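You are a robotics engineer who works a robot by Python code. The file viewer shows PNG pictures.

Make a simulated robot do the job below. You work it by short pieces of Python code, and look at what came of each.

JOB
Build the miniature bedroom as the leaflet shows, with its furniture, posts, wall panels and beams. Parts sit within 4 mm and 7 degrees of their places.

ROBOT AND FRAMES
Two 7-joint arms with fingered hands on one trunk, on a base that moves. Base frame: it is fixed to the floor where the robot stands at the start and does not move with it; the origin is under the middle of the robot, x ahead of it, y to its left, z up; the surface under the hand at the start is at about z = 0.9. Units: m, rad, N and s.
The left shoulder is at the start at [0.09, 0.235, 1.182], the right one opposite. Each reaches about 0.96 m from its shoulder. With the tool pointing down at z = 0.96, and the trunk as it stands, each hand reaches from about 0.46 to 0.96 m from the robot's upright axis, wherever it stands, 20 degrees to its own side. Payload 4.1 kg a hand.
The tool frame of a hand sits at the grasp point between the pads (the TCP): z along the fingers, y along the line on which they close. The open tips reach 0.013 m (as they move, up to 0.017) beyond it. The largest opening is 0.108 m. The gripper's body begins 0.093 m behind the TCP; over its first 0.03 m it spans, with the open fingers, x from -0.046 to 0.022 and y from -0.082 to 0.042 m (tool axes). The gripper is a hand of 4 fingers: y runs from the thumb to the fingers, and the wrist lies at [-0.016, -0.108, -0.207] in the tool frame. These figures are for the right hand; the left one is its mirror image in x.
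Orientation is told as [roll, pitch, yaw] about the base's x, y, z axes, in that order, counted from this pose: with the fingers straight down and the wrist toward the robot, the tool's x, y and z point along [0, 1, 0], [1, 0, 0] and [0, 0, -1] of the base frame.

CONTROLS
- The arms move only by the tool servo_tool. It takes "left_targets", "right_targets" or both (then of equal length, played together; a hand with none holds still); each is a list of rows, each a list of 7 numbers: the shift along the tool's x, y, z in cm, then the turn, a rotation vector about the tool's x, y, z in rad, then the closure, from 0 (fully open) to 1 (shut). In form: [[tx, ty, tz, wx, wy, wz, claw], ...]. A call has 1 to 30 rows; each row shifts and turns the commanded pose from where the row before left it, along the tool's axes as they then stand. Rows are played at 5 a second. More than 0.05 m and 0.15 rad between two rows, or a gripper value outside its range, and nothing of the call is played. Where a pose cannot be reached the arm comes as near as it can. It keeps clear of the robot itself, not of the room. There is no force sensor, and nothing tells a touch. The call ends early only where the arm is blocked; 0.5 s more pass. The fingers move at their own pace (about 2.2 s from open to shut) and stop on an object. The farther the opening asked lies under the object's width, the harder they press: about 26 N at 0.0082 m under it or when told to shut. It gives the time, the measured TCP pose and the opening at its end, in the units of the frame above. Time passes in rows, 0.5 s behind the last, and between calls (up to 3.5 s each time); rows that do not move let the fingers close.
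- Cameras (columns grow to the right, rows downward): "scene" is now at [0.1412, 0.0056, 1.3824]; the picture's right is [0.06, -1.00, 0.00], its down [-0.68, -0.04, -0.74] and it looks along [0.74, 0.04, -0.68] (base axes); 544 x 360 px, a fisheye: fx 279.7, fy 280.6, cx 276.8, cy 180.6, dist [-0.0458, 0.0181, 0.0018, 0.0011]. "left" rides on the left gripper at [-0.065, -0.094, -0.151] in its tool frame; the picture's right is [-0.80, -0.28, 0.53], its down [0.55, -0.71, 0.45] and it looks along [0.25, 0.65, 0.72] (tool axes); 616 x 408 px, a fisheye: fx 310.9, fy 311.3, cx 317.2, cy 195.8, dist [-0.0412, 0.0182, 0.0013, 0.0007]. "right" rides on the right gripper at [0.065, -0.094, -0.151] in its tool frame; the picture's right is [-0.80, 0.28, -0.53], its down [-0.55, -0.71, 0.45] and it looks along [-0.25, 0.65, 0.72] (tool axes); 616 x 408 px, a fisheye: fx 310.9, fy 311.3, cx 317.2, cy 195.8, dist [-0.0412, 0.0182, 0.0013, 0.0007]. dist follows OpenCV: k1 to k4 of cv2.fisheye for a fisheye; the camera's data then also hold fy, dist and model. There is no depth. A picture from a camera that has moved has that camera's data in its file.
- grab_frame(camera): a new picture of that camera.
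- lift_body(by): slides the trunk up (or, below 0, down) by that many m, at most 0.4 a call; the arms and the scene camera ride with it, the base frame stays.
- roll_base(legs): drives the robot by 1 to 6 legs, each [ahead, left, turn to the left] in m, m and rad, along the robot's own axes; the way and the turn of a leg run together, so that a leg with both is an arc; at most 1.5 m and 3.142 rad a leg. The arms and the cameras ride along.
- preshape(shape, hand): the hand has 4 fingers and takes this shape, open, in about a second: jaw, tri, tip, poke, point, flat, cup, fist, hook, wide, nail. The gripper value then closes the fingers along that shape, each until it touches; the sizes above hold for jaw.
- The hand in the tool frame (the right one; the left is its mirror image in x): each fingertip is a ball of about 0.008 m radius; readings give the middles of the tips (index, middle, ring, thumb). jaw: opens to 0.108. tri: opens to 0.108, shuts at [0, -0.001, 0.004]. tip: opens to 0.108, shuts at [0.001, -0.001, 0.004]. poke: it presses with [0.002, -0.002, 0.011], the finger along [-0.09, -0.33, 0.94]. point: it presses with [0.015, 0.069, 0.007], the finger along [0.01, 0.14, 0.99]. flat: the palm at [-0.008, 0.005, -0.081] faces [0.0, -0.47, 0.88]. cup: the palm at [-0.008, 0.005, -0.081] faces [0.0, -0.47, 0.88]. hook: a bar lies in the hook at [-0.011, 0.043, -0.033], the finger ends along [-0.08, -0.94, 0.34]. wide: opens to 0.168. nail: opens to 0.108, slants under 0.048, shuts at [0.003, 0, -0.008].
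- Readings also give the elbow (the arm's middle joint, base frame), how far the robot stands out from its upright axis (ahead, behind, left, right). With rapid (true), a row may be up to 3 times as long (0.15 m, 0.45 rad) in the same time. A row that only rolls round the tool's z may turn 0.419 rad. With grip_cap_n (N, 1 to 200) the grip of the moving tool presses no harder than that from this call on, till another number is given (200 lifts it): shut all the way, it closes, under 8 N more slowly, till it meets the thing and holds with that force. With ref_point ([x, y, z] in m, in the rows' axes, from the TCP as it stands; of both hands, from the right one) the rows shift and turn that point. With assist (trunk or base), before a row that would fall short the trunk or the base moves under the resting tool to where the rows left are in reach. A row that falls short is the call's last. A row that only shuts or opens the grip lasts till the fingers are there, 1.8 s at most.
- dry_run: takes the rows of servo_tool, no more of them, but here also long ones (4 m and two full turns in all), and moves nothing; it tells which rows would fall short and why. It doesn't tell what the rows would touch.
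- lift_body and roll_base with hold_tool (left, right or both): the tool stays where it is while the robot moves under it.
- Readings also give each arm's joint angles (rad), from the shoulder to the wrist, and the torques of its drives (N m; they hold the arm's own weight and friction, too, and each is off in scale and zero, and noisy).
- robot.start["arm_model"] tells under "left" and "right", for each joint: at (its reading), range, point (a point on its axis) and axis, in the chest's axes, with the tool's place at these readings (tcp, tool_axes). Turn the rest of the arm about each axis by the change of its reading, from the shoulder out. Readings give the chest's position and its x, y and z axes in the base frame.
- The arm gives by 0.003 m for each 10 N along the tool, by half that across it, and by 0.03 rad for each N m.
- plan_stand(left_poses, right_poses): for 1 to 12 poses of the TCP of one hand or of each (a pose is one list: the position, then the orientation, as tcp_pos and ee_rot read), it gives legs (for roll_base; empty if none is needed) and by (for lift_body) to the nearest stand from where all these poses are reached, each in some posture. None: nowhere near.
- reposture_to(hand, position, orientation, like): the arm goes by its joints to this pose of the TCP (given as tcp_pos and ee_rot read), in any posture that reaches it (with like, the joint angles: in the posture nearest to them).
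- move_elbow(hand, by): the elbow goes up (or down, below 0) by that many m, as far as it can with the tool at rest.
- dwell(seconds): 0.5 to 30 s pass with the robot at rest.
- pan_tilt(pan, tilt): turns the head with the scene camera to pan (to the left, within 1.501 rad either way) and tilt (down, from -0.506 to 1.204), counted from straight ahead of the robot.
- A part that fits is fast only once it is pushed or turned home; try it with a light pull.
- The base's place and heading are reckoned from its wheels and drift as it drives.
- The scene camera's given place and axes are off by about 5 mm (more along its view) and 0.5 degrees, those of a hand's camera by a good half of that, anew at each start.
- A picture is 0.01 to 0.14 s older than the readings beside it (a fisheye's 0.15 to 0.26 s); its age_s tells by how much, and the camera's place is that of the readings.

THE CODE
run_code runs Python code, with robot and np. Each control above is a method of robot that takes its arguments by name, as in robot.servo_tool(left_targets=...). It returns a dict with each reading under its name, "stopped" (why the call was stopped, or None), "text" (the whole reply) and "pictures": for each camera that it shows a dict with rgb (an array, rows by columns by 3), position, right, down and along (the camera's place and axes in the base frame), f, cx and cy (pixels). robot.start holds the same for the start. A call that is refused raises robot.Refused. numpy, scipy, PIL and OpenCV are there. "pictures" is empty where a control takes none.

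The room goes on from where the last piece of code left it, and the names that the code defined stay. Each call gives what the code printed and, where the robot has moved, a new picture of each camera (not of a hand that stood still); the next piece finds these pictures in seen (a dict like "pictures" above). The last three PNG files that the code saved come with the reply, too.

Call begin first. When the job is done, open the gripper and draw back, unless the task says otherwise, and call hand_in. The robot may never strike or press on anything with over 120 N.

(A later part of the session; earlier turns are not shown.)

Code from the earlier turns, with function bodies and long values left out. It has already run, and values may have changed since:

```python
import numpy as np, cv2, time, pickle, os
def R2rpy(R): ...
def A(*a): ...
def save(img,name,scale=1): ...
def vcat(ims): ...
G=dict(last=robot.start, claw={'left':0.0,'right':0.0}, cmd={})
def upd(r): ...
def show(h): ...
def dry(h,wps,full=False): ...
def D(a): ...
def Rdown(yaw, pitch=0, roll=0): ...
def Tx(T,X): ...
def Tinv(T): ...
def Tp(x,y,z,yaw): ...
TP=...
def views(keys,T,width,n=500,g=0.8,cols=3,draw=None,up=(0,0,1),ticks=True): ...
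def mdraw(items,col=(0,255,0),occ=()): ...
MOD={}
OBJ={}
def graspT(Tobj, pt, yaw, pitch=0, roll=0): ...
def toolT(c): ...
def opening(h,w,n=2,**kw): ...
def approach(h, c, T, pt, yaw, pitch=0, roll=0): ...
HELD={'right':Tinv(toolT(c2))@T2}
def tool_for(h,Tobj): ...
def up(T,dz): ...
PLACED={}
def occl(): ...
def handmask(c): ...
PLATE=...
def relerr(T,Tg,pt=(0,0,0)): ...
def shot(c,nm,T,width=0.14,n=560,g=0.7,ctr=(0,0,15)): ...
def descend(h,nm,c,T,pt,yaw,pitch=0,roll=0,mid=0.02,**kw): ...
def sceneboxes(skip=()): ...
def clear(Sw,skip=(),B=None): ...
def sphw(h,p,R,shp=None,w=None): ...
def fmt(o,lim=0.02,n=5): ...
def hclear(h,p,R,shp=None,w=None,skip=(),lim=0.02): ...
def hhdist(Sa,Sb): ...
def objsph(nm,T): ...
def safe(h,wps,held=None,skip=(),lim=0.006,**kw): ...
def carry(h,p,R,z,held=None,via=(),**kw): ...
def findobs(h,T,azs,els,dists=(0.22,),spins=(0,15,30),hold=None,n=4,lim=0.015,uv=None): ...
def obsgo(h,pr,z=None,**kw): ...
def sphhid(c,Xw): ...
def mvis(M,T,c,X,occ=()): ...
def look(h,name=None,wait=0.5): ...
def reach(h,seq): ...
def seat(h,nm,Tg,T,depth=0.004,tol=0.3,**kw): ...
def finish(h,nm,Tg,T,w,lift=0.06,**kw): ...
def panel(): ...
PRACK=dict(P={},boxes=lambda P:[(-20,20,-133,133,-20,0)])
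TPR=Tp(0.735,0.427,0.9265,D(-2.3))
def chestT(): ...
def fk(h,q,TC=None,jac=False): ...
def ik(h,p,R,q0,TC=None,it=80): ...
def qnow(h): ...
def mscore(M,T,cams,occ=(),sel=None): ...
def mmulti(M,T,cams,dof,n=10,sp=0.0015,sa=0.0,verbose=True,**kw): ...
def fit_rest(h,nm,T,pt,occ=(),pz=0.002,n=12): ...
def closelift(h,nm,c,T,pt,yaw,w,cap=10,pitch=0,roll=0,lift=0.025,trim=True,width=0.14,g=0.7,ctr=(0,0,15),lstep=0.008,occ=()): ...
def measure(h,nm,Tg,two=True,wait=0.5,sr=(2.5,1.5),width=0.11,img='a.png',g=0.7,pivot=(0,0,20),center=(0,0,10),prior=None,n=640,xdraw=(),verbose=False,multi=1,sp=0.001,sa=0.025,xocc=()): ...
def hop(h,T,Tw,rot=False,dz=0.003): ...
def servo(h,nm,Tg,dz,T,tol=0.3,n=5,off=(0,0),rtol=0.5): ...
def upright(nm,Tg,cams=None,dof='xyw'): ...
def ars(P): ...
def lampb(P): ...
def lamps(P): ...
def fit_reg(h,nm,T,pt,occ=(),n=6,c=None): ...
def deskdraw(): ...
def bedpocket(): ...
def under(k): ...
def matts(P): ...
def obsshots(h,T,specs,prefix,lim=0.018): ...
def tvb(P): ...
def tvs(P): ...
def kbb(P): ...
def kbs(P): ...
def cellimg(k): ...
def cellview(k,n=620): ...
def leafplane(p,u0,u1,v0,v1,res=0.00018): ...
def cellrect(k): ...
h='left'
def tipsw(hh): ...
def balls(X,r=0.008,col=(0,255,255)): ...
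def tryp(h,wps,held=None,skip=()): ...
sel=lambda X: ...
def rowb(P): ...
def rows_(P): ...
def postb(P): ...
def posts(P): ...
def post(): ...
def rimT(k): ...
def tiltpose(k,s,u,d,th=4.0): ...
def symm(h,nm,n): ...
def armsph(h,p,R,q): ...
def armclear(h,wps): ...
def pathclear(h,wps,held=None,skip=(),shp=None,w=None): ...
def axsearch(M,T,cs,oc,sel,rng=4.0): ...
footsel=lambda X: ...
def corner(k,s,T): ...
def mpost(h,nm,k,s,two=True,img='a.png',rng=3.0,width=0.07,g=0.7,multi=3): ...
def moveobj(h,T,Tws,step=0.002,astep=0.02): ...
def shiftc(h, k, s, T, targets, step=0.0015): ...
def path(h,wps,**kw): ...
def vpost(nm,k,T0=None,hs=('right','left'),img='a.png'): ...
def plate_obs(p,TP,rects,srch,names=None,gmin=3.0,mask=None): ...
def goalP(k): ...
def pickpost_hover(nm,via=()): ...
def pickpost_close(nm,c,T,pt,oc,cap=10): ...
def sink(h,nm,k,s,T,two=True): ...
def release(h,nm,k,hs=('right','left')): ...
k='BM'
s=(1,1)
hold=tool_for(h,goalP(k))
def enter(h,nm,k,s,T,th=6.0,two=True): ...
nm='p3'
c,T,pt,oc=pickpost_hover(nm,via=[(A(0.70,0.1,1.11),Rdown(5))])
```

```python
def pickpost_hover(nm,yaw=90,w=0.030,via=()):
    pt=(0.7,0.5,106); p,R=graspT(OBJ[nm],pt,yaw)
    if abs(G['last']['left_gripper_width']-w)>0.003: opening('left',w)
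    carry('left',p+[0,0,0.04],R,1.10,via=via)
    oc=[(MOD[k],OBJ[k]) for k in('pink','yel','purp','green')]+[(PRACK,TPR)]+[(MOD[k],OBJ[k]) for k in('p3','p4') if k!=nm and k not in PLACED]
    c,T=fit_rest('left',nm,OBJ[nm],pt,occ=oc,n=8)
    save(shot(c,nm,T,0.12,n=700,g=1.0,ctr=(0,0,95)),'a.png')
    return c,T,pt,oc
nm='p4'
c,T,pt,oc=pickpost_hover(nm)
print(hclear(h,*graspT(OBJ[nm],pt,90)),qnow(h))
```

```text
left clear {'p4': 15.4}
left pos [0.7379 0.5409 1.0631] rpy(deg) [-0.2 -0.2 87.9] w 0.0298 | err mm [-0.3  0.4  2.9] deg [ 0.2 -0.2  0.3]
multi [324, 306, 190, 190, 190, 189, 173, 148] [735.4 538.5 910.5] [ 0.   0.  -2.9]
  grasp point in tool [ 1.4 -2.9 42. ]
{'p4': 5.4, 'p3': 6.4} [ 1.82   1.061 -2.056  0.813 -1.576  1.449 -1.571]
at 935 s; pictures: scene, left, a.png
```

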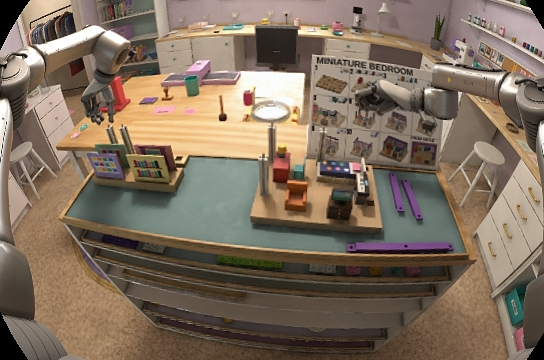

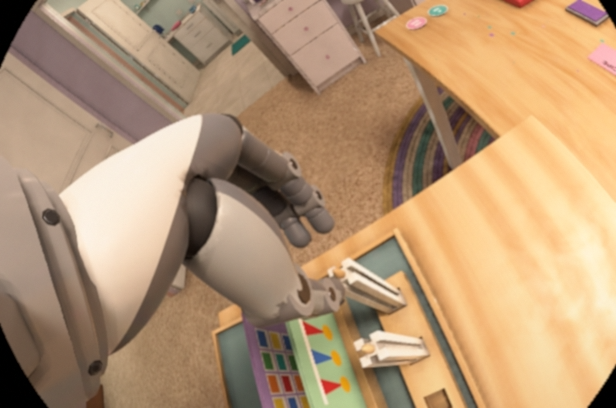

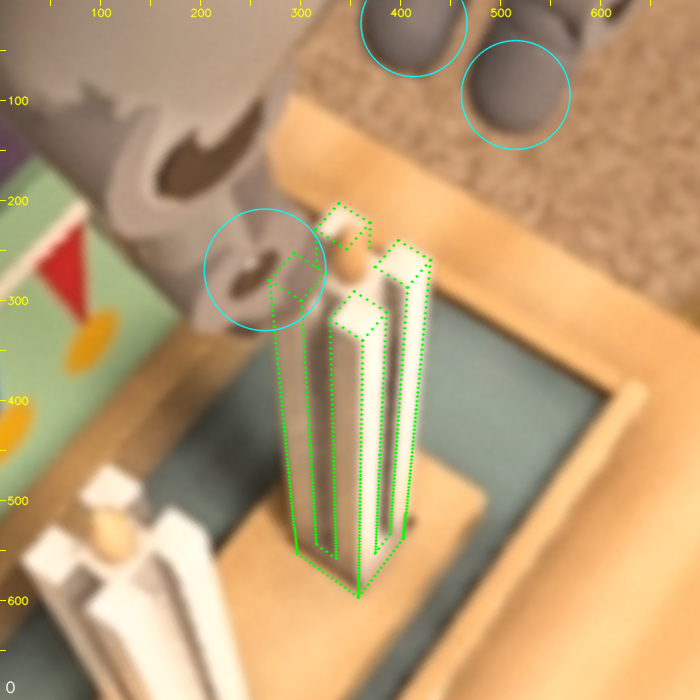

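```python
def pickpost_close(nm,c,T,pt,oc,yaw=90,cap=10):
    h='left'
    c,T=descend(h,nm,c,T,pt,yaw,mid=0.028,occ=oc,n=6)
    for i in range(3):
        e=Tx(Tinv(toolT(c))@T,np.array(pt)*0.001)*1000-[0,0,3.7]
        if abs(e[0])<0.7 and abs(e[1])<1.0 and abs(e[2])<1.5: break
        p,R=approach(h,c,T,pt,yaw); path(h,[(p+[0,0,0.003],R),(p,R)],step=0.003,quiet=True); c,T=fit_rest(h,nm,T,pt,occ=oc,n=3)
    closelift(h,nm,c,T,pt,yaw,0.018,cap=cap,lift=0.03,trim=False,width=0.11,ctr=(0,0,75),g=0.8,occ=oc,lstep=0.006)
pickpost_close(nm,c,T,pt,oc); print(qnow(h))
symm(h,nm,1)
k='BR'; s=(1,-1)
hold=tool_for(h,tiltpose(k,s,0,3,6)); print(np.degrees(R2rpy(hold[1])))
obs=findobs('right',rimT(k)[:3,3]+[0,0,0.03],(75,60),(22,30),(0.22,0.26),spins=(15,0,30),hold=hold,n=14,lim=0.015)
```

```text
multi [289, 288, 265, 128, 127, 112] [734.1 538.2 909. ] [ 0.   0.  -2.6]
  grasp point in tool [ 0.1  0.1 -0.9]
  tips in obj [[9.9, 22.3, 103.0], [-8.6, 23.4, 105.1], [-26.2, -8.4, 168.1], [-0.1, -23.4, 106.0]]
  width 0.0135
multi [255, 255, 255, 255, 253, 249, 246, 138] [733.5 538.7 909.3] [ 0.4  0.3 -4.9]
  tips in obj [[10.1, 13.7, 104.7], [-9.9, 13.0, 105.3], [-26.9, -4.9, 179.7], [1.2, -12.3, 107.5]]
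multi [286, 285, 285, 285, 284, 268] [735.2 537.6 940.4] [-0.3  0.2 -5.3]
  slip [ 0.3 -1.   0.2 -0.6 -0.2 -0.4] width 0.0133
[ 1.812  1.058 -2.08   0.829 -1.555  1.422 -1.566]
[ 6.4273  5.6554 -1.3191]
(75, 22, 0.22, 15) cl 18 hh 41 tcp [ 0.801 -0.292  1.01 ] rpy [ -4. -45.  60.] wrist [ 0.689 -0.485  1.079] cam [ 0.65  -0.4    1.045] zmin 0.975
(75, 30, 0.22, 15) cl 22 hh 33 tcp [ 0.803 -0.285  1.017] rpy [ -7. -38.  61.] wrist [ 0.694 -0.467  1.116] cam [ 0.653 -0.387  1.073] zmin 0.989
(60, 22, 0.22, 15) cl 46 hh 52 tcp [ 0.775 -0.314  1.01 ] rpy [ -4. -45.  45.] wrist [ 0.616 -0.472  1.079] cam [ 0.601 -0.38   1.045] zmin 0.975
(60, 30, 0.22, 15) cl 45 hh 42 tcp [ 0.779 -0.308  1.017] rpy [ -7. -38.  46.] wrist [ 0.626 -0.456  1.116] cam [ 0.608 -0.368  1.073] zmin 0.989
(75, 22, 0.26, 15) cl 33 hh 68 tcp [ 0.792 -0.328  1.025] rpy [ -4. -45.  60.] wrist [ 0.679 -0.521  1.094] cam [ 0.64  -0.436  1.06 ] zmin 0.990
(75, 30, 0.26, 15) cl 40 hh 54 tcp [ 0.794 -0.318  1.037] rpy [ -7. -38.  61.] wrist [ 0.685 -0.5    1.136] cam [ 0.645 -0.42   1.093] zmin 1.009
(60, 22, 0.26, 15) cl 69 hh 82 tcp [ 0.756 -0.346  1.025] rpy [ -4. -45.  45.] wrist [ 0.598 -0.504  1.094] cam [ 0.582 -0.412  1.06 ] zmin 0.990
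(60, 30, 0.26, 15) cl 70 hh 67 tcp [ 0.761 -0.338  1.037] rpy [ -7. -38.  46.] wrist [ 0.608 -0.486  1.136] cam [ 0.59  -0.398  1.093] zmin 1.009
at 943 s; pictures: scene, left, b.png
```

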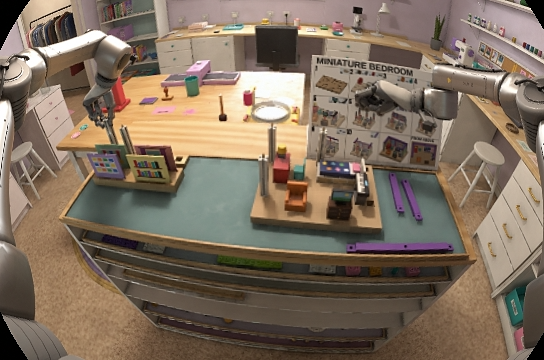

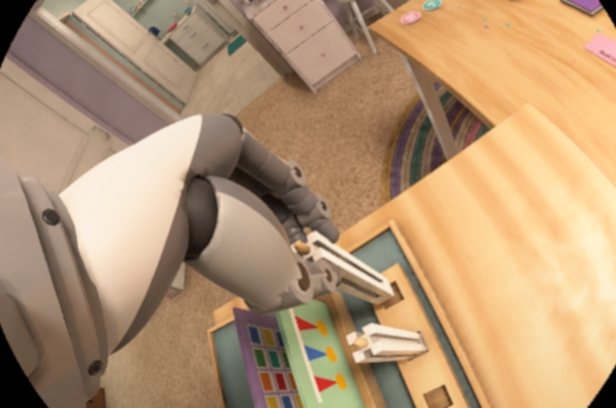

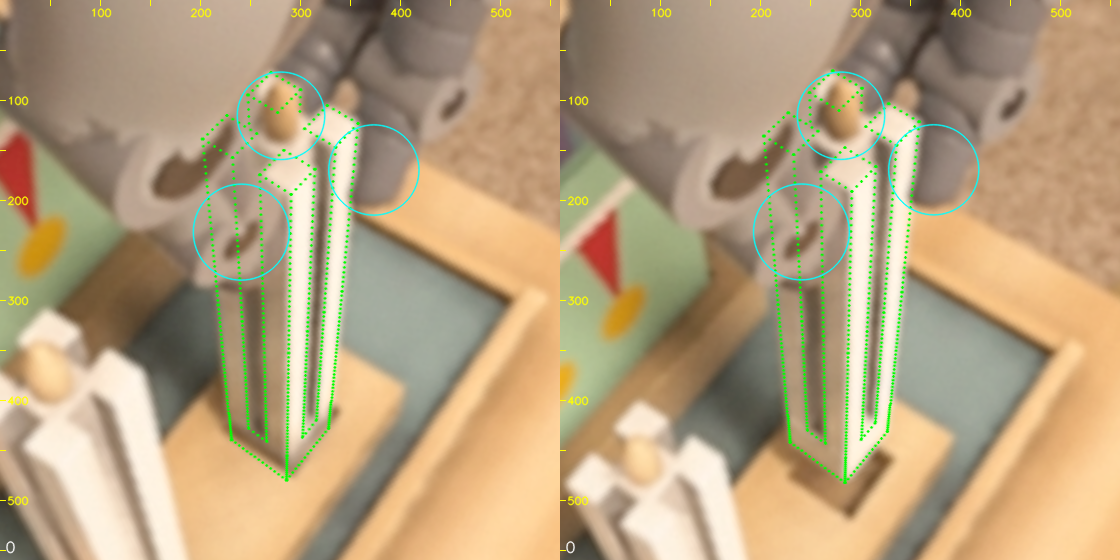

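```python
safe('right',[obs[5]],lim=0.015,step=0.02,astep=0.1)
p,R=tool_for(h,tiltpose(k,s,1.0,-50,5.5))
w=[(A(*G['cmd'][h][0][:2],1.185),None,0.02),(A(0.68,0.30,1.19),Rdown(30)),(A(0.66,0.05,1.19),Rdown(5)),(A(p[0],p[1]+0.01,1.18),R),(p+[0.0,0.0,0.025],R,0.02),(p,R,0.01)]
tryp(h,w+[tool_for(h,tiltpose(k,s,1.5,3,6.5)),tool_for(h,goalP(k))],nm)
safe(h,w,held=nm,step=0.025,astep=0.1)
print(qnow(h),G['last']['left_elbow'],qnow('right'),G['last']['right_elbow'])
T=mpost(h,nm,k,s,multi=10,width=0.15)
print(dry(h,[tool_for(h,tiltpose(k,s,1.5,3,6.5)),tool_for(h,up(goalP(k),0.009)),tool_for(h,goalP(k))]))
```

```text
right clear {}
right pos [ 0.7912 -0.3207  1.0379] rpy(deg) [ -6.5 -38.   61.3] w 0.0002 | err mm [-3.1 -2.3  0.4] deg [0.5 0.1 0.1]
{'held-plate': -11.3, 'held-mat': 8.1, 'held-bed': 8.6, 'held-matt': 17.7, 'held-prack': 23.1} 15 left hand would fall short: row 11 (row 11: the arm is stretched; short by 0.009 m and 0.0 rad; another posture of the arm reaches the last pose; with assist the robot looks for a place from which the rows are in reach)
left clear {'held-bed': 12.0}
left hand would fall short: row 11 (row 11: the arm is stretched; short by 0.009 m and 0.0 rad; another posture of the arm reaches the last pose; with assist the robot looks for a place from which the rows are in reach)
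left fingertips at the last pose, as now bent (base frame): [[0.728, -0.224, 1.087], [0.729, -0.204, 1.089], [0.718, -0.195, 1.166], [0.703, -0.214, 1.092]]
Traceback (most recent call last):
  File "code191", line 6, in <module>
    safe(h,w,held=nm,step=0.025,astep=0.1)
    ~~~~^^^^^^^^^^^^^^^^^^^^^^^^^^^^^^^^^^
RuntimeError: reach
at 946 s; pictures: scene, right
```

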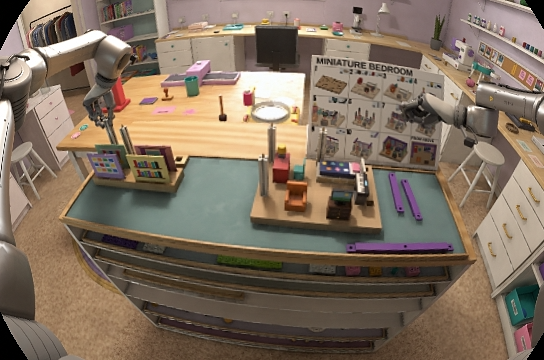

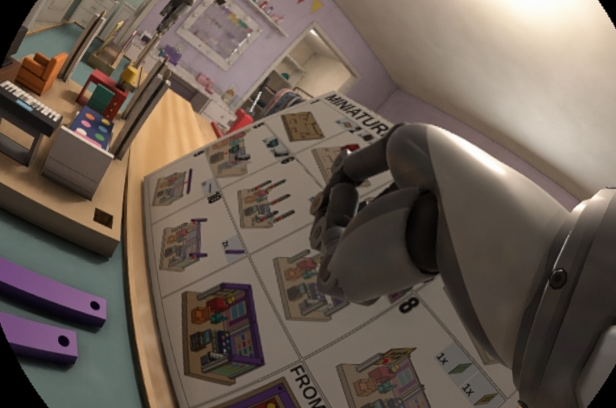

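```python
for kk in ('BR','FR'):
  for ss in ((1,-1),(-1,-1),(1,1),(-1,1)):
    Tw=tiltpose(kk,ss,-1.8,1,6); p,R=tool_for(h,Tw); q,e,mg,P=ik(h,p,R,[2.0,0.3,-1.8,1.2,-1.5,1.2,-1.8])
    print(kk,ss,'elbow angle %.2f err %.4f'%(q[3],e),fmt(clear(objsph(nm,Tw),skip=(nm,)),0.02),hclear(h,p,R,skip=(nm,)))
```

```text
BR (1, -1) elbow angle 0.42 err 0.0000 {'plate': -1.0, 'bed': 6.3, 'matt': 16.9} {}
BR (-1, -1) elbow angle 0.87 err 0.0000 {'plate': -1.0, 'bed': 8.6, 'matt': 17.7} {}
BR (1, 1) elbow angle 0.75 err 0.0000 {'plate': -1.0, 'bed': 8.6, 'matt': 17.6} {}
BR (-1, 1) elbow angle 1.09 err 0.0000 {'plate': -1.0, 'bed': 4.0, 'matt': 15.5} {}
FR (1, -1) elbow angle 1.13 err 0.0000 {'plate': -1.0, 'stand': 4.2, 'kb': 7.0} {}
FR (-1, -1) elbow angle 1.35 err 0.0000 {'plate': -1.0, 'stand': 4.2, 'kb': 6.9} {}
FR (1, 1) elbow angle 1.33 err 0.0000 {'plate': -1.0, 'kb': 2.6, 'stand': 4.3} {}
FR (-1, 1) elbow angle 1.54 err 0.0000 {'plate': -1.0, 'kb': 2.7, 'stand': 4.3} {}
at 946 s; pictures: none, as the robot has not moved
```

```python
s=(-1,-1)
p,R=tool_for(h,tiltpose(k,s,-2.0,-50,5.5))
w=[(A(*G['cmd'][h][0][:2],1.185),None,0.02),(A(0.68,0.30,1.19),Rdown(30)),(A(0.66,0.05,1.19),Rdown(5)),(A(p[0],p[1]+0.01,1.17),R),(p+[0.0,0.0,0.025],R,0.02),(p,R,0.01)]
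tryp(h,w+[tool_for(h,tiltpose(k,s,1.5,3,6.5)),tool_for(h,goalP(k))],nm)
safe(h,w,held=nm,step=0.025,astep=0.1)
print(qnow(h),G['last']['left_elbow'],qnow('right'),G['last']['right_elbow'])
T=mpost(h,nm,k,s,multi=10,width=0.15)
print(dry(h,[tool_for(h,tiltpose(k,s,1.5,3,6.5)),tool_for(h,up(goalP(k),0.009)),tool_for(h,goalP(k))]))
```

```text
{'held-plate': -11.6, 'held-mat': 8.1, 'held-bed': 8.6, 'held-matt': 17.7, 'held-prack': 23.1} 15 every row is in reach
left clear {'held-bed': 10.0}
left pos [ 0.6981 -0.2097  1.0926] rpy(deg) [ 5.2 -5.9 -1.5] w 0.0121 | err mm [3.8 1.7 0.9] deg [-0.3 -0.1  0.4]
[ 2.114  0.129 -1.772  0.846 -1.546  1.162 -1.986] [0.412, 0.0838, 1.3493] [ 1.71   1.086 -2.149  0.958 -2.536 -0.951 -1.899] [0.3792, -0.4655, 1.2918]
p4 corner u,u,d [  0.99  -4.76 -54.09] vs goal [-1.1  4.7 71.9  7.6 -3.7  0.4] | slip [-1.  -1.   2.6  2.2  1.8 -0.1] sc 47
every row is in reach
left fingertips at the last pose, as now bent (base frame): [[0.719, -0.211, 1.02], [0.72, -0.193, 1.021], [0.7, -0.172, 1.093], [0.694, -0.202, 1.021]]
at 957 s; pictures: scene, left, a.png
```

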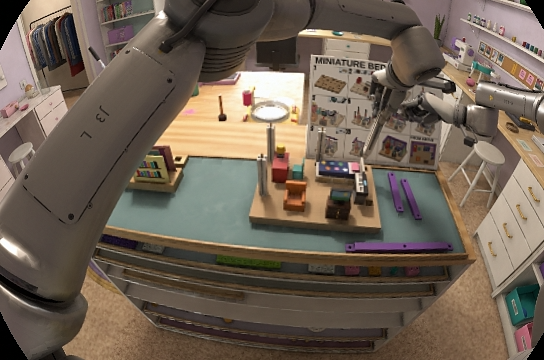

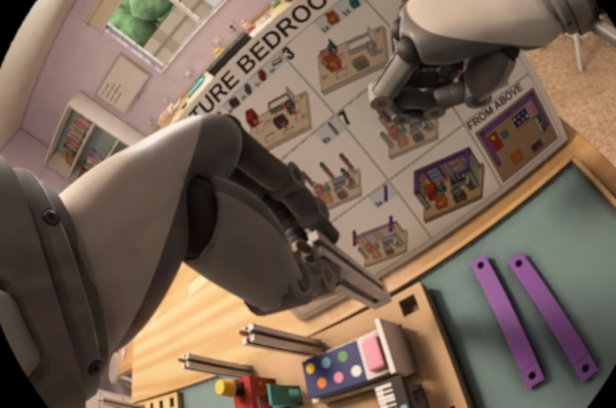

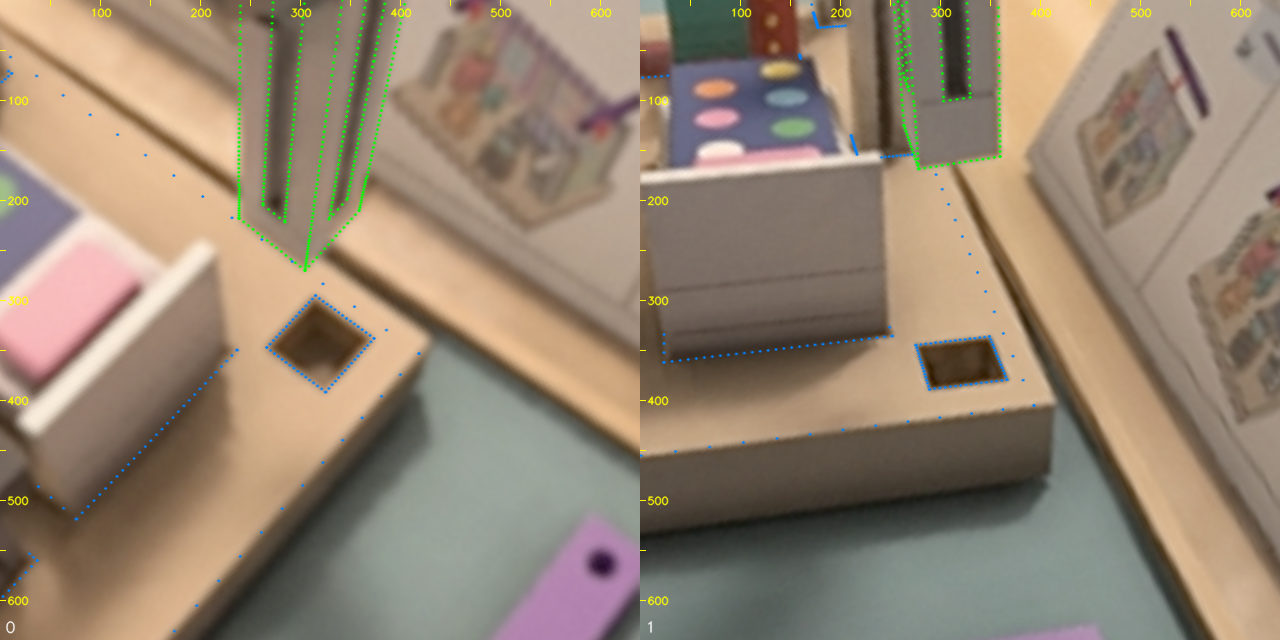

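```python
moveobj(h,T,[tiltpose(k,s,-1.5,-46,6),tiltpose(k,s,-1.5,-10,6)],step=0.008); T=mpost(h,nm,k,s,multi=4,img=None)
T,ok=enter(h,nm,k,s,T)
```

```text
p4 corner u,u,d [ 0.59 -0.48 -9.87] vs goal [-0.7  0.5 27.6  5.1 -5.6  0.4] | slip [-0.1 -0.1 -0.1 -1.2  0.2  0.5] sc 56
p4 corner u,u,d [-2.97 -0.94 -2.09] vs goal [ 2.8  0.8 20.   5.8 -6.5  0.1] | slip [-0.  -0.  -0.1  0.  -0.3 -0. ] sc 53
p4 corner u,u,d [-0.03 -0.49  1.26] vs goal [ 0.1  0.2 16.5  5.2 -5.8 -1.1] | slip [ 0.2 -0.1 -0.5 -0.7  0.7 -1.2] sc 28
p4 corner u,u,d [0.26 0.04 1.92] vs goal [-0.2 -0.3 16.   6.3 -6.1 -1.2] | slip [ 0.1  0.1 -0.   1.1 -0.3 -0.1] sc 29
corner at the walls
at 966 s; pictures: scene, left, a.png
```

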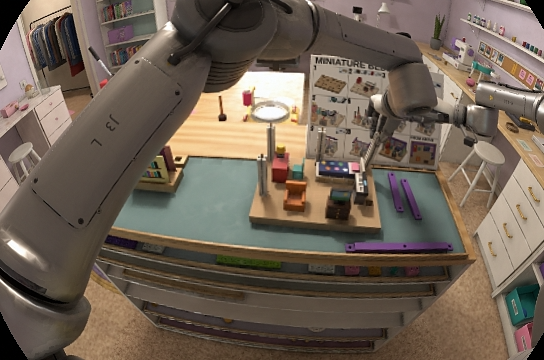

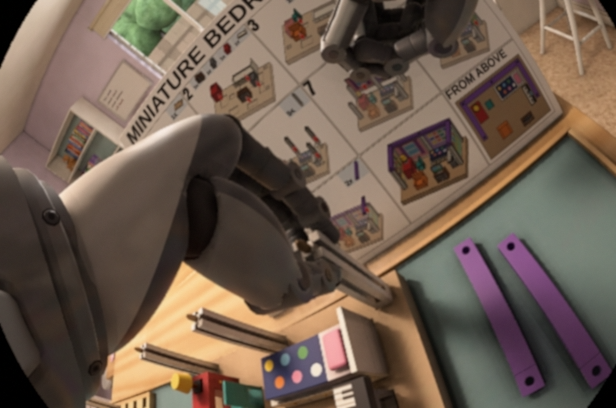

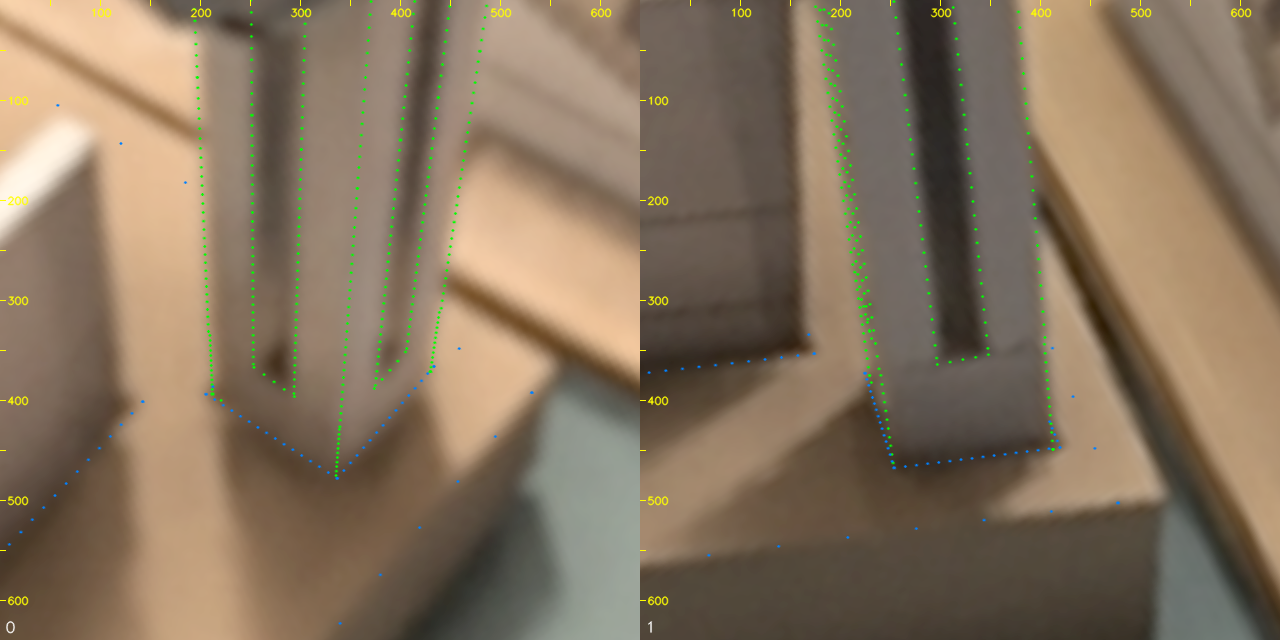

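```python
T,ok=sink(h,nm,k,s,T)
if ok: T=release(h,nm,k)
```

```text
p4 corner u,u,d [-0.09 -0.65  6.36] vs goal [ 0.3  0.5  9.6 -0.3 -0.  -1.2] | slip [-0.1 -0.1  0.2 -0.4 -0.1 -1.1] sc 26
p4 corner u,u,d [ 0.12 -0.27 14.42] vs goal [-0.1  0.2  1.7  0.6 -0.1 -0.5] | slip [-0.   0.  -0.   0.8 -0.1 -0.1] sc 25
p4 corner u,u,d [ 0.05 -0.26 15.54] vs goal [ 0.   0.2  0.6  0.6 -0.  -0.4] | slip [ 0.  -0.   0.1  0.   0.1  0. ] sc 26
  torques [25.11, 9.73, 5.43, -4.45, 0.23, -0.2, 0.04]
p4 BR final [ 0.3   0.12  0.41 -0.01 -0.03 -0.47] top [0.22 0.14 0.41] sc 33
at 978 s; pictures: scene, left, a.png
```

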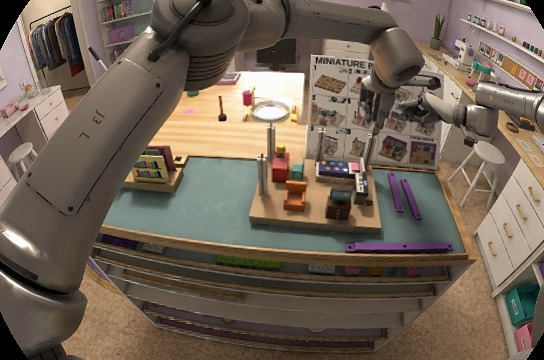

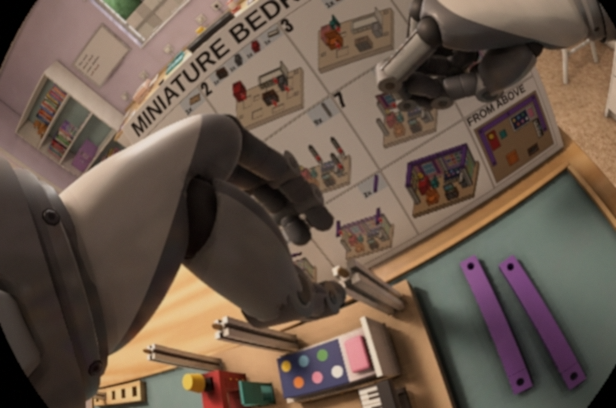

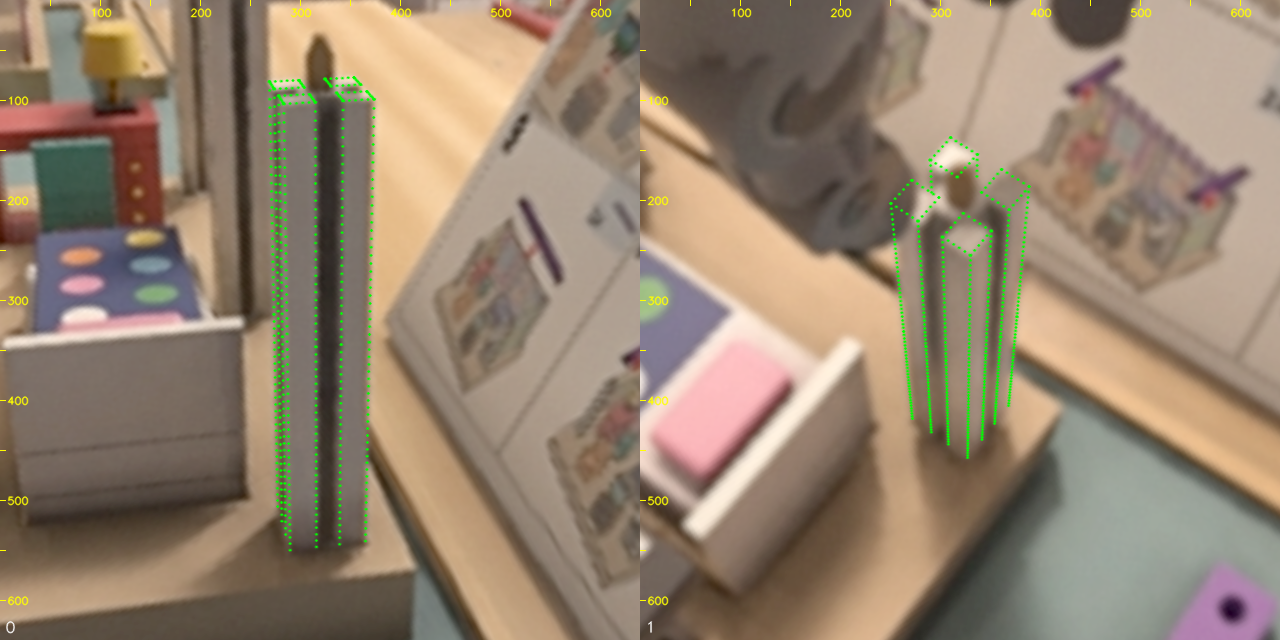

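```python
nm='p3'
c,T,pt,oc=pickpost_hover(nm,w=0.034,via=[(A(0.66,-0.05,1.11),Rdown(5)),(A(0.68,0.25,1.11),Rdown(40))])
if np.abs(T[:3,3]-OBJ[nm][:3,3]).max()>0.005: raise RuntimeError('far fit')
pickpost_close(nm,c,T,pt,oc); print(qnow(h))
symm(h,nm,1)
k='FR'; s=(1,-1)
hold=tool_for(h,tiltpose(k,s,0,3,6)); print(np.degrees(R2rpy(hold[1])))
obs=findobs('right',rimT(k)[:3,3]+[0,0,0.03],(110,95,80),(22,30),(0.22,0.25),spins=(15,0,30),hold=hold,n=14,lim=0.015)
```

```text
left clear {'p3': 16.8}
left pos [0.7352 0.4864 1.0613] rpy(deg) [-0.1  0.1 87.7] w 0.0335 | err mm [-0.6  1.4  1.1] deg [-0.1 -0.1  0.1]
multi [324, 323, 323, 312, 172, 167, 149, 137] [733.7 483.8 909.6] [ 0.  0. -3.]
  grasp point in tool [ 0.9 -2.4 42. ]
multi [301, 301, 301, 301, 294, 288] [733.7 482.9 910.5] [ 0.   0.  -2.9]
  grasp point in tool [ 0.9  0.6 -1.2]
  tips in obj [[11.2, 24.0, 103.5], [-8.0, 24.3, 104.4], [-24.9, -7.5, 168.3], [0.1, -25.4, 105.6]]
multi [308, 294, 109] [734.9 482.5 909. ] [ 0.   0.  -2.8]
  grasp point in tool [-0.5  0.3  0.8]
  width 0.0143
multi [270, 270, 269, 269, 269, 269, 259, 127] [736.2 480.6 909.7] [-0.2 -0.1 -4.8]
  tips in obj [[7.3, 14.2, 105.9], [-11.6, 11.9, 105.9], [-27.8, -4.9, 180.1], [-1.5, -12.1, 107.4]]
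multi [300, 299, 298, 292, 290, 287] [733.8 477.  938.8] [-2.2 -0.4 -5.8]
  slip [ 0.4 -4.1 -0.4 -2.  -0.3 -1. ] width 0.012
[ 1.892  1.018 -2.161  0.946 -1.503  1.435 -1.445]
[ 6.5941  3.6004 -1.5578]
(95, 22, 0.22, 0) cl 21 hh 62 tcp [ 0.704 -0.255  0.981] rpy [ 13. -40.  62.] wrist [ 0.661 -0.47   1.064] cam [ 0.596 -0.397  1.045] zmin 0.943
(80, 22, 0.22, 15) cl 44 hh 41 tcp [ 0.684 -0.274  1.01 ] rpy [ -4. -45.  65.] wrist [ 0.589 -0.476  1.079] cam [ 0.543 -0.395  1.045] zmin 0.975
(80, 30, 0.22, 15) cl 34 hh 33 tcp [ 0.685 -0.267  1.018] rpy [ -7. -38.  66.] wrist [ 0.592 -0.458  1.116] cam [ 0.545 -0.381  1.073] zmin 0.989
(110, 22, 0.25, 30) cl 29 hh 30 tcp [ 0.707 -0.229  1.049] rpy [-24. -47. 115.] wrist [ 0.733 -0.455  1.104] cam [ 0.657 -0.412  1.056] zmin 1.007
(95, 22, 0.25, 15) cl 44 hh 51 tcp [ 0.704 -0.271  1.021] rpy [ -4. -45.  80.] wrist [ 0.664 -0.491  1.09 ] cam [ 0.598 -0.425  1.056] zmin 0.987
(95, 30, 0.25, 15) cl 36 hh 42 tcp [ 0.703 -0.262  1.033] rpy [ -7. -38.  81.] wrist [ 0.662 -0.471  1.131] cam [ 0.597 -0.409  1.088] zmin 1.004
(80, 22, 0.25, 15) cl 73 hh 59 tcp [ 0.679 -0.301  1.021] rpy [ -4. -45.  65.] wrist [ 0.584 -0.503  1.09 ] cam [ 0.538 -0.422  1.056] zmin 0.987
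(80, 30, 0.25, 15) cl 63 hh 47 tcp [ 0.681 -0.292  1.033] rpy [ -7. -38.  66.] wrist [ 0.588 -0.483  1.131] cam [ 0.541 -0.407  1.088] zmin 1.004
at 996 s; pictures: scene, left, a.png, b.png
```

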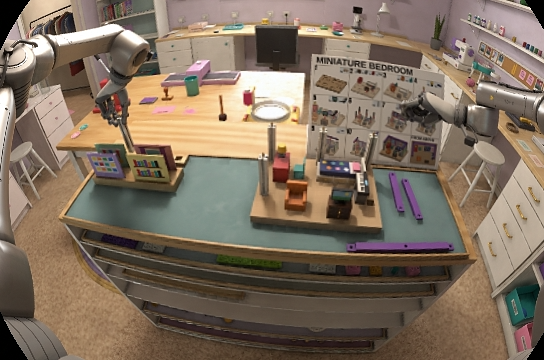

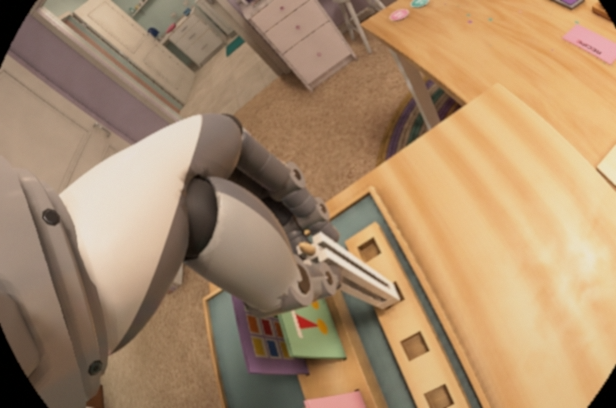

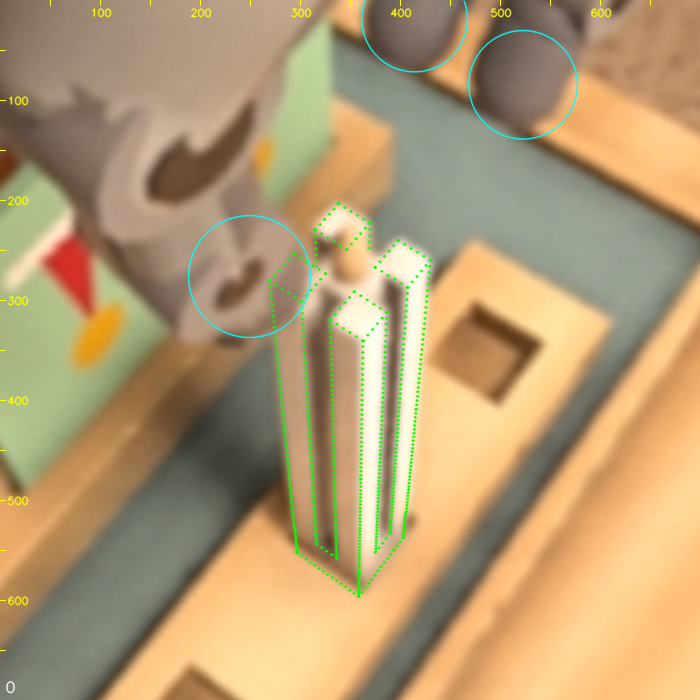

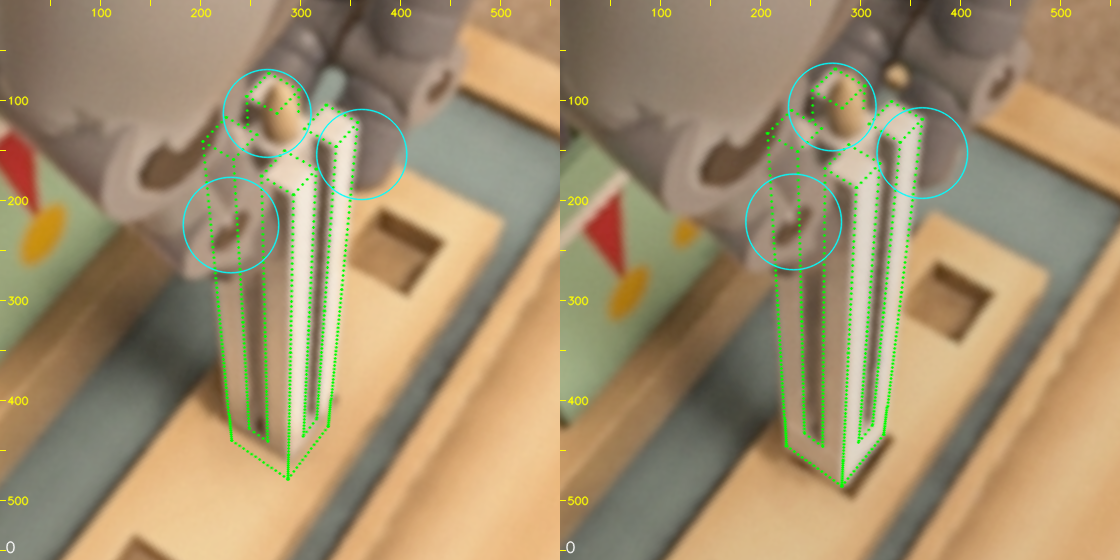

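```python
for i in range(2):
    upd(robot.dwell(seconds=1.5)); c1=look(h,wait=0); c1['mask']=handmask(c1)
    T1=mmulti(MOD[nm],toolT(c1)@HELD[h],[c1],'xyzuvw',n=4,sp=0.0007,sa=0.015,camfree=0,prior=[0.001]*3+[.03]*3,pivot=(0,0,106),occ=oc)
    print(np.round(Tx(Tinv(T1)@toolT(c1),c1['ft'])*1000,1).tolist(),G['last']['left_gripper_width'])
HELD[h]=Tinv(toolT(c1))@T1
```

```text
multi [302, 302, 302, 302] [733.3 479.  938.5] [-0.   1.1 84. ]
[[13.2, -7.3, 107.2], [12.0, 11.8, 106.7], [-4.5, 27.7, 182.2], [-11.7, 0.6, 107.6]] 0.0115
multi [305, 305, 304, 76] [734.2 480.6 938.8] [-0.4 -0.  83.7]
[[13.5, -7.0, 106.6], [12.2, 11.4, 106.7], [-2.9, 27.5, 182.0], [-11.4, 0.8, 107.4]] 0.0102
at 999 s; pictures: scene
```

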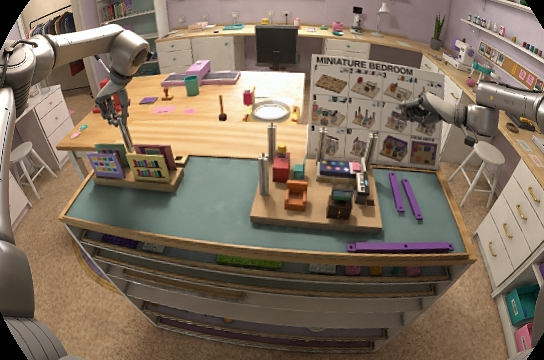

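```python
safe('right',[obs[4]],lim=0.015,step=0.02,astep=0.1)
Tw=rimT(k)@Tp(0,-0.005,0,0)@Tinv(rimT(k))@tiltpose(k,s,0,-56,5.5)
p,R=tool_for(h,Tw)
w=[(A(*G['cmd'][h][0][:2],1.17),None,0.02),(A(0.66,0.30,1.185),Rdown(30)),(A(0.60,0.05,1.185),Rdown(5)),(A(p[0],p[1]+0.01,1.15),R),(p+[0.0,0.0,0.02],R,0.02),(p,R,0.01)]
tryp(h,w+[tool_for(h,tiltpose(k,s,1.5,3,6.5)),tool_for(h,goalP(k))],nm)
safe(h,w,held=nm,step=0.025,astep=0.1)
print(qnow(h),G['last']['left_elbow'],qnow('right'),G['last']['right_elbow'])
T=mpost(h,nm,k,s,multi=10,width=0.15)
print(dry(h,[tool_for(h,tiltpose(k,s,1.5,3,6.5)),tool_for(h,up(goalP(k),0.009)),tool_for(h,goalP(k))]))
```

```text
right clear {}
right pos [ 0.7014 -0.2737  1.0196] rpy(deg) [ -4.1 -46.   79.5] w 0.0002 | err mm [-2.2 -2.4 -1.2] deg [ 0.6  0.  -0. ]
{'held-plate': -11.6, 'held-kb': 5.1, 'held-stand': 5.9, 'held-mat': 8.1, 'held-prack': 21.9} 15 every row is in reach
left clear {'held-kb': 17.1}
left pos [ 0.5934 -0.2082  1.1005] rpy(deg) [ 6.2  5.3 -0.3] w 0.0059 | err mm [3.4 0.5 0.8] deg [0.  0.1 0.6]
[ 2.215  0.194 -1.77   1.072 -1.332  1.267 -1.908] [0.393, 0.0949, 1.3939] [ 1.625  1.115 -2.084  1.058 -2.531 -1.258 -2.032] [0.3762, -0.4834, 1.2694]
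p3 corner u,u,d [  0.18   6.33 -56.9 ] vs goal [-0.4 -7.1 74.6  5.   6.1  4.2] | slip [ 0.3  0.3 -1.5 -0.7  0.8  3.8] sc 17
every row is in reach
left fingertips at the last pose, as now bent (base frame): [[0.593, -0.203, 1.025], [0.589, -0.184, 1.027], [0.579, -0.167, 1.101], [0.57, -0.192, 1.027]]
at 1011 s; pictures: scene, right, left, a.png
```

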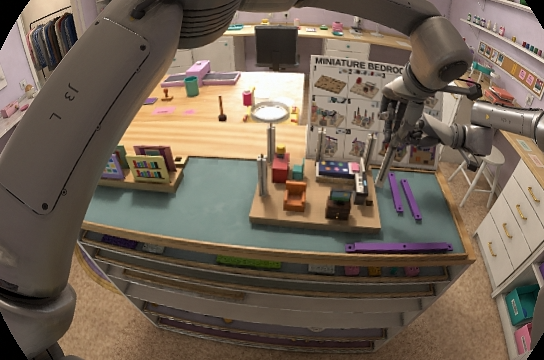

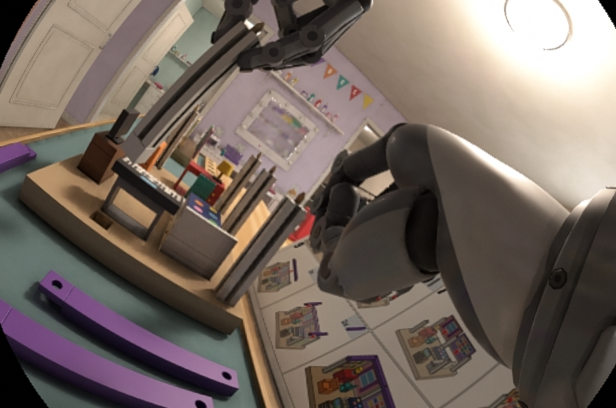

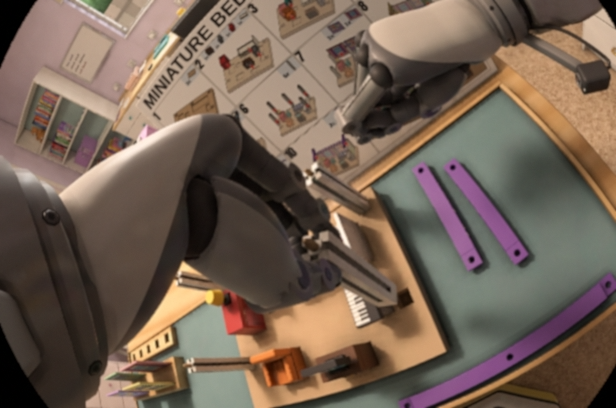

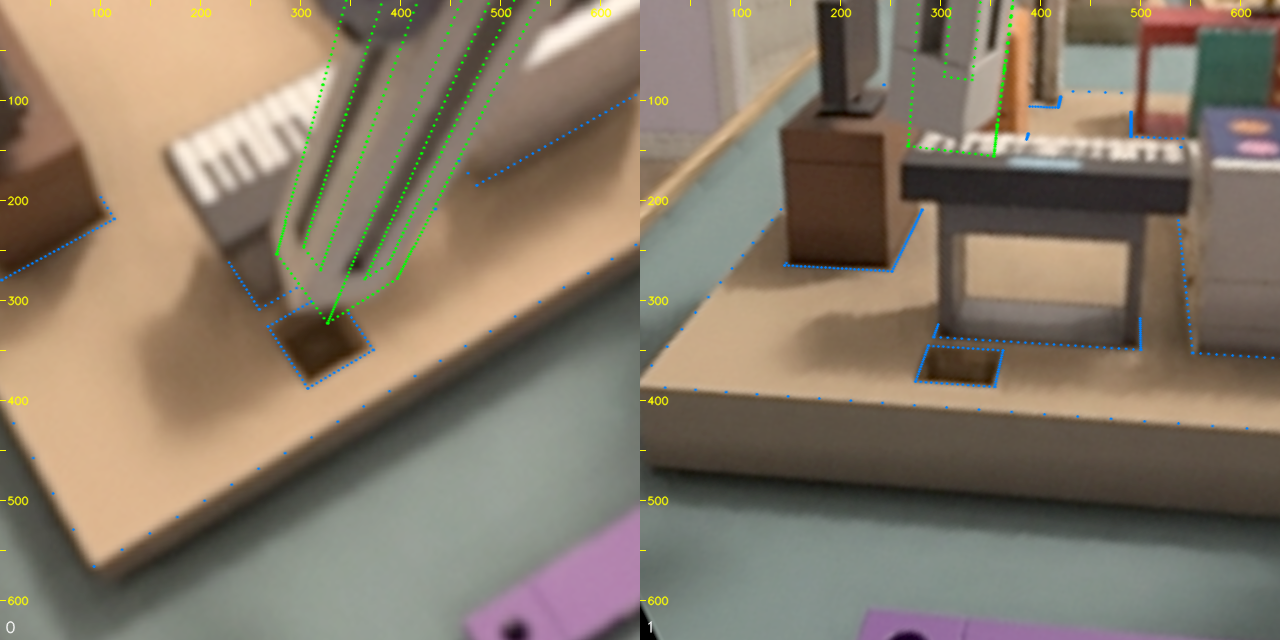

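```python
cs,T=G['meas']; M=MOD[nm]; oc=occl()+[(PLATE,TP)]
print(G['last']['left_fingertips'],G['last']['left_gripper_width'])
res=[]
for yw in (-45,-35,-25,-15,15,25,35):
    T1=mmulti(M,T@Tp(0,0,0.002,D(yw)),cs,'xyzuvw',n=5,sp=0.0015,sa=0.012,verbose=False,camfree=0.0005,prior=[0.003]*3+[0.05,0.05,0.15],occ=oc,pivot=(0,0,105),sr=(4,2.5,1.5))
    res.append((mscore(M,T1,G['fitcams'],oc),T1)); print(yw,round(res[-1][0]),np.round(relerr(T1,goalP(k)),1))
T1=max(res,key=lambda r:r[0])[1]
print(np.round(Tx(Tinv(T1)@toolT(cs[0]),cs[0]['ft'])*1000,1).tolist())
save(vcat([views(cs,Tx(T1,A(0,0,0.06)),0.15,n=640,cols=2,g=0.6,draw=mdraw([(M,T1)],occ=oc)),views(cs,Tx(T1,A(0,0,0.108)),0.07,n=640,cols=2,g=0.55)]),'a.png')
```

```text
[[-0.0084, 0.011, 0.0053], [0.0103, 0.0053, 0.0032], [0.0273, -0.0044, -0.0718], [-0.0001, -0.0133, 0.0027]] 0.0065
-45 231 [ -4.1  -9.9  78.3  -1.6   7.7 -40.1]
-35 406 [ -3.   -8.1  78.9   2.    7.9 -16.7]
-25 582 [ -3.1  -6.6  78.5   5.6   9.  -17.1]
-15 409 [ -3.   -7.9  78.9   2.2   8.  -16.4]
15 287 [-0.7 -6.8 77.3  5.9  7.4  7.7]
25 298 [ 0.9 -3.3 77.8  9.3  4.  29.2]
35 267 [-0.3 -7.1 78.   7.1  6.1 33.2]
[[13.8, 0.6, 103.8], [1.8, 16.1, 105.2], [-16.7, 28.8, 179.4], [-11.9, -0.2, 105.2]]
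at 1011 s; pictures: a.png
```

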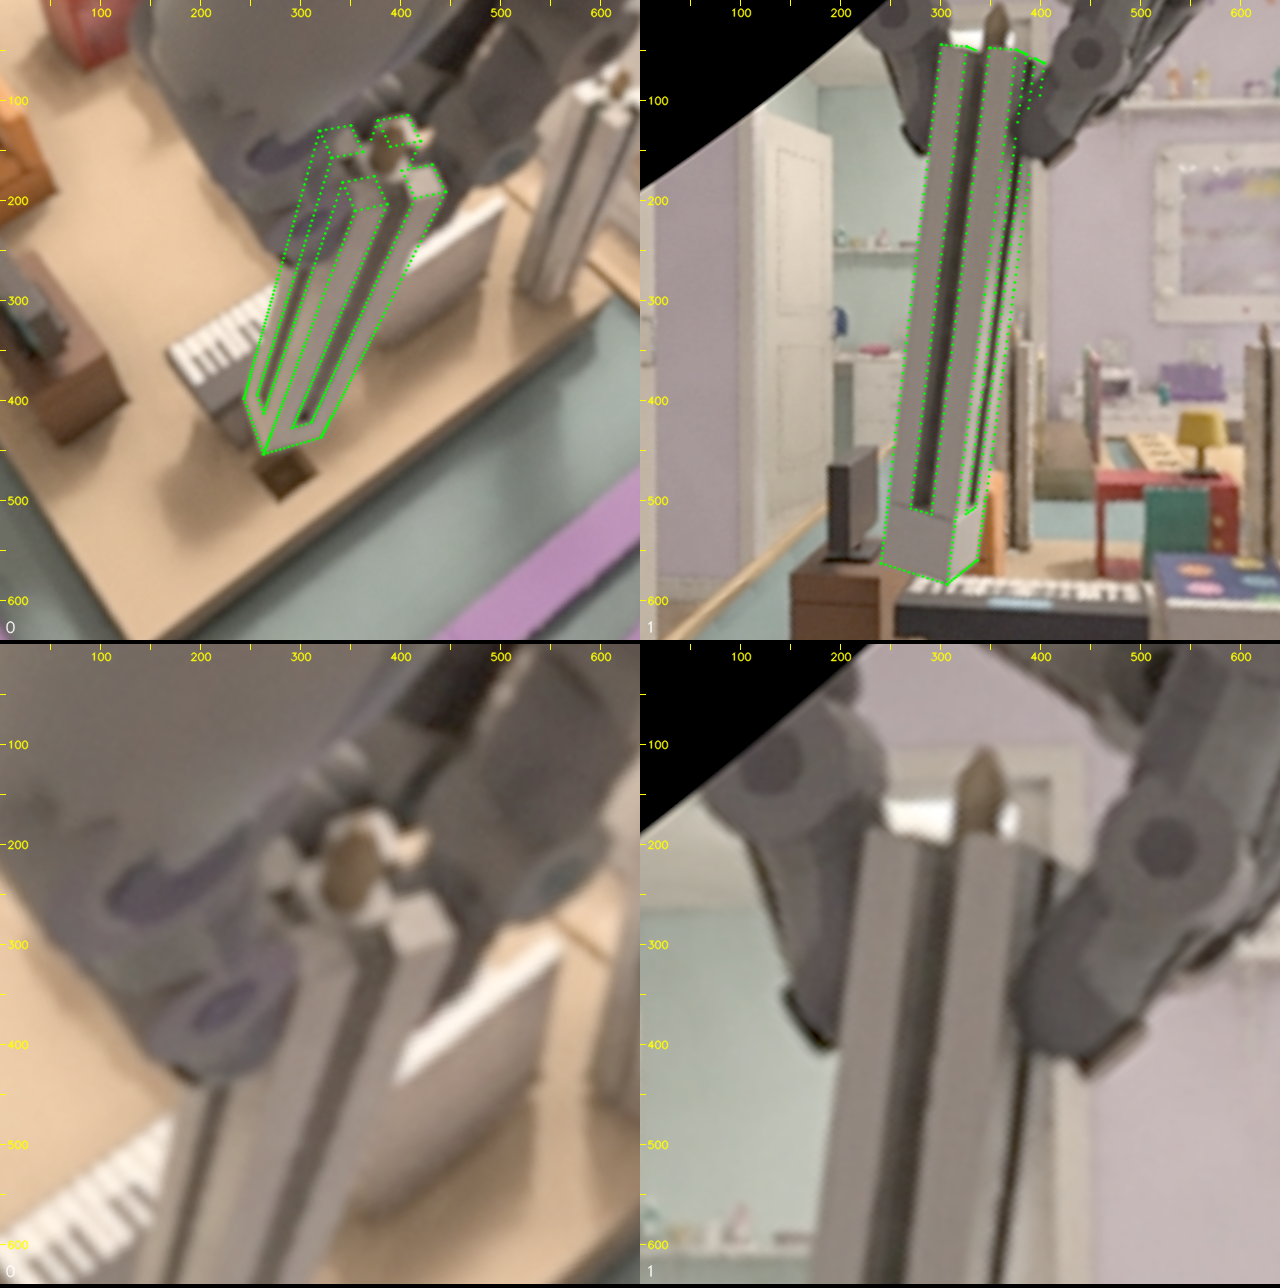

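```python
HELD[h]=Tinv(toolT(cs[0]))@T1; T=T1
off=lambda dy:rimT(k)@Tp(0,dy*0.001,0,0)@Tinv(rimT(k))
Tw=off(-6)@tiltpose(k,s,0,-50,6)
tryp(h,[tool_for(h,Tw),tool_for(h,tiltpose(k,s,1.5,3,6.5)),tool_for(h,goalP(k))],nm)
moveobj(h,T,[Tw],step=0.005,astep=0.05)
T=mpost(h,nm,k,s,multi=10,width=0.15); print(G['last']['left_fingertips'],G['last']['left_gripper_width'])
```

```text
{'held-plate': -11.6, 'held-kb': 5.1, 'held-stand': 5.9, 'held-mat': 8.1} 3 every row is in reach
p3 corner u,u,d [  2.16   4.4  -49.18] vs goal [ 1.7 -5.1 66.9  6.2  4.9  3.6] | slip [-0.5  0.2 -0.2 -0.  -0.7  4. ] sc 36
[[-0.0084, 0.011, 0.0053], [0.0096, 0.0072, 0.0025], [0.0273, -0.0044, -0.0718], [-0.0001, -0.0133, 0.0027]] 0.0058
at 1014 s; pictures: scene, left, a.png
```

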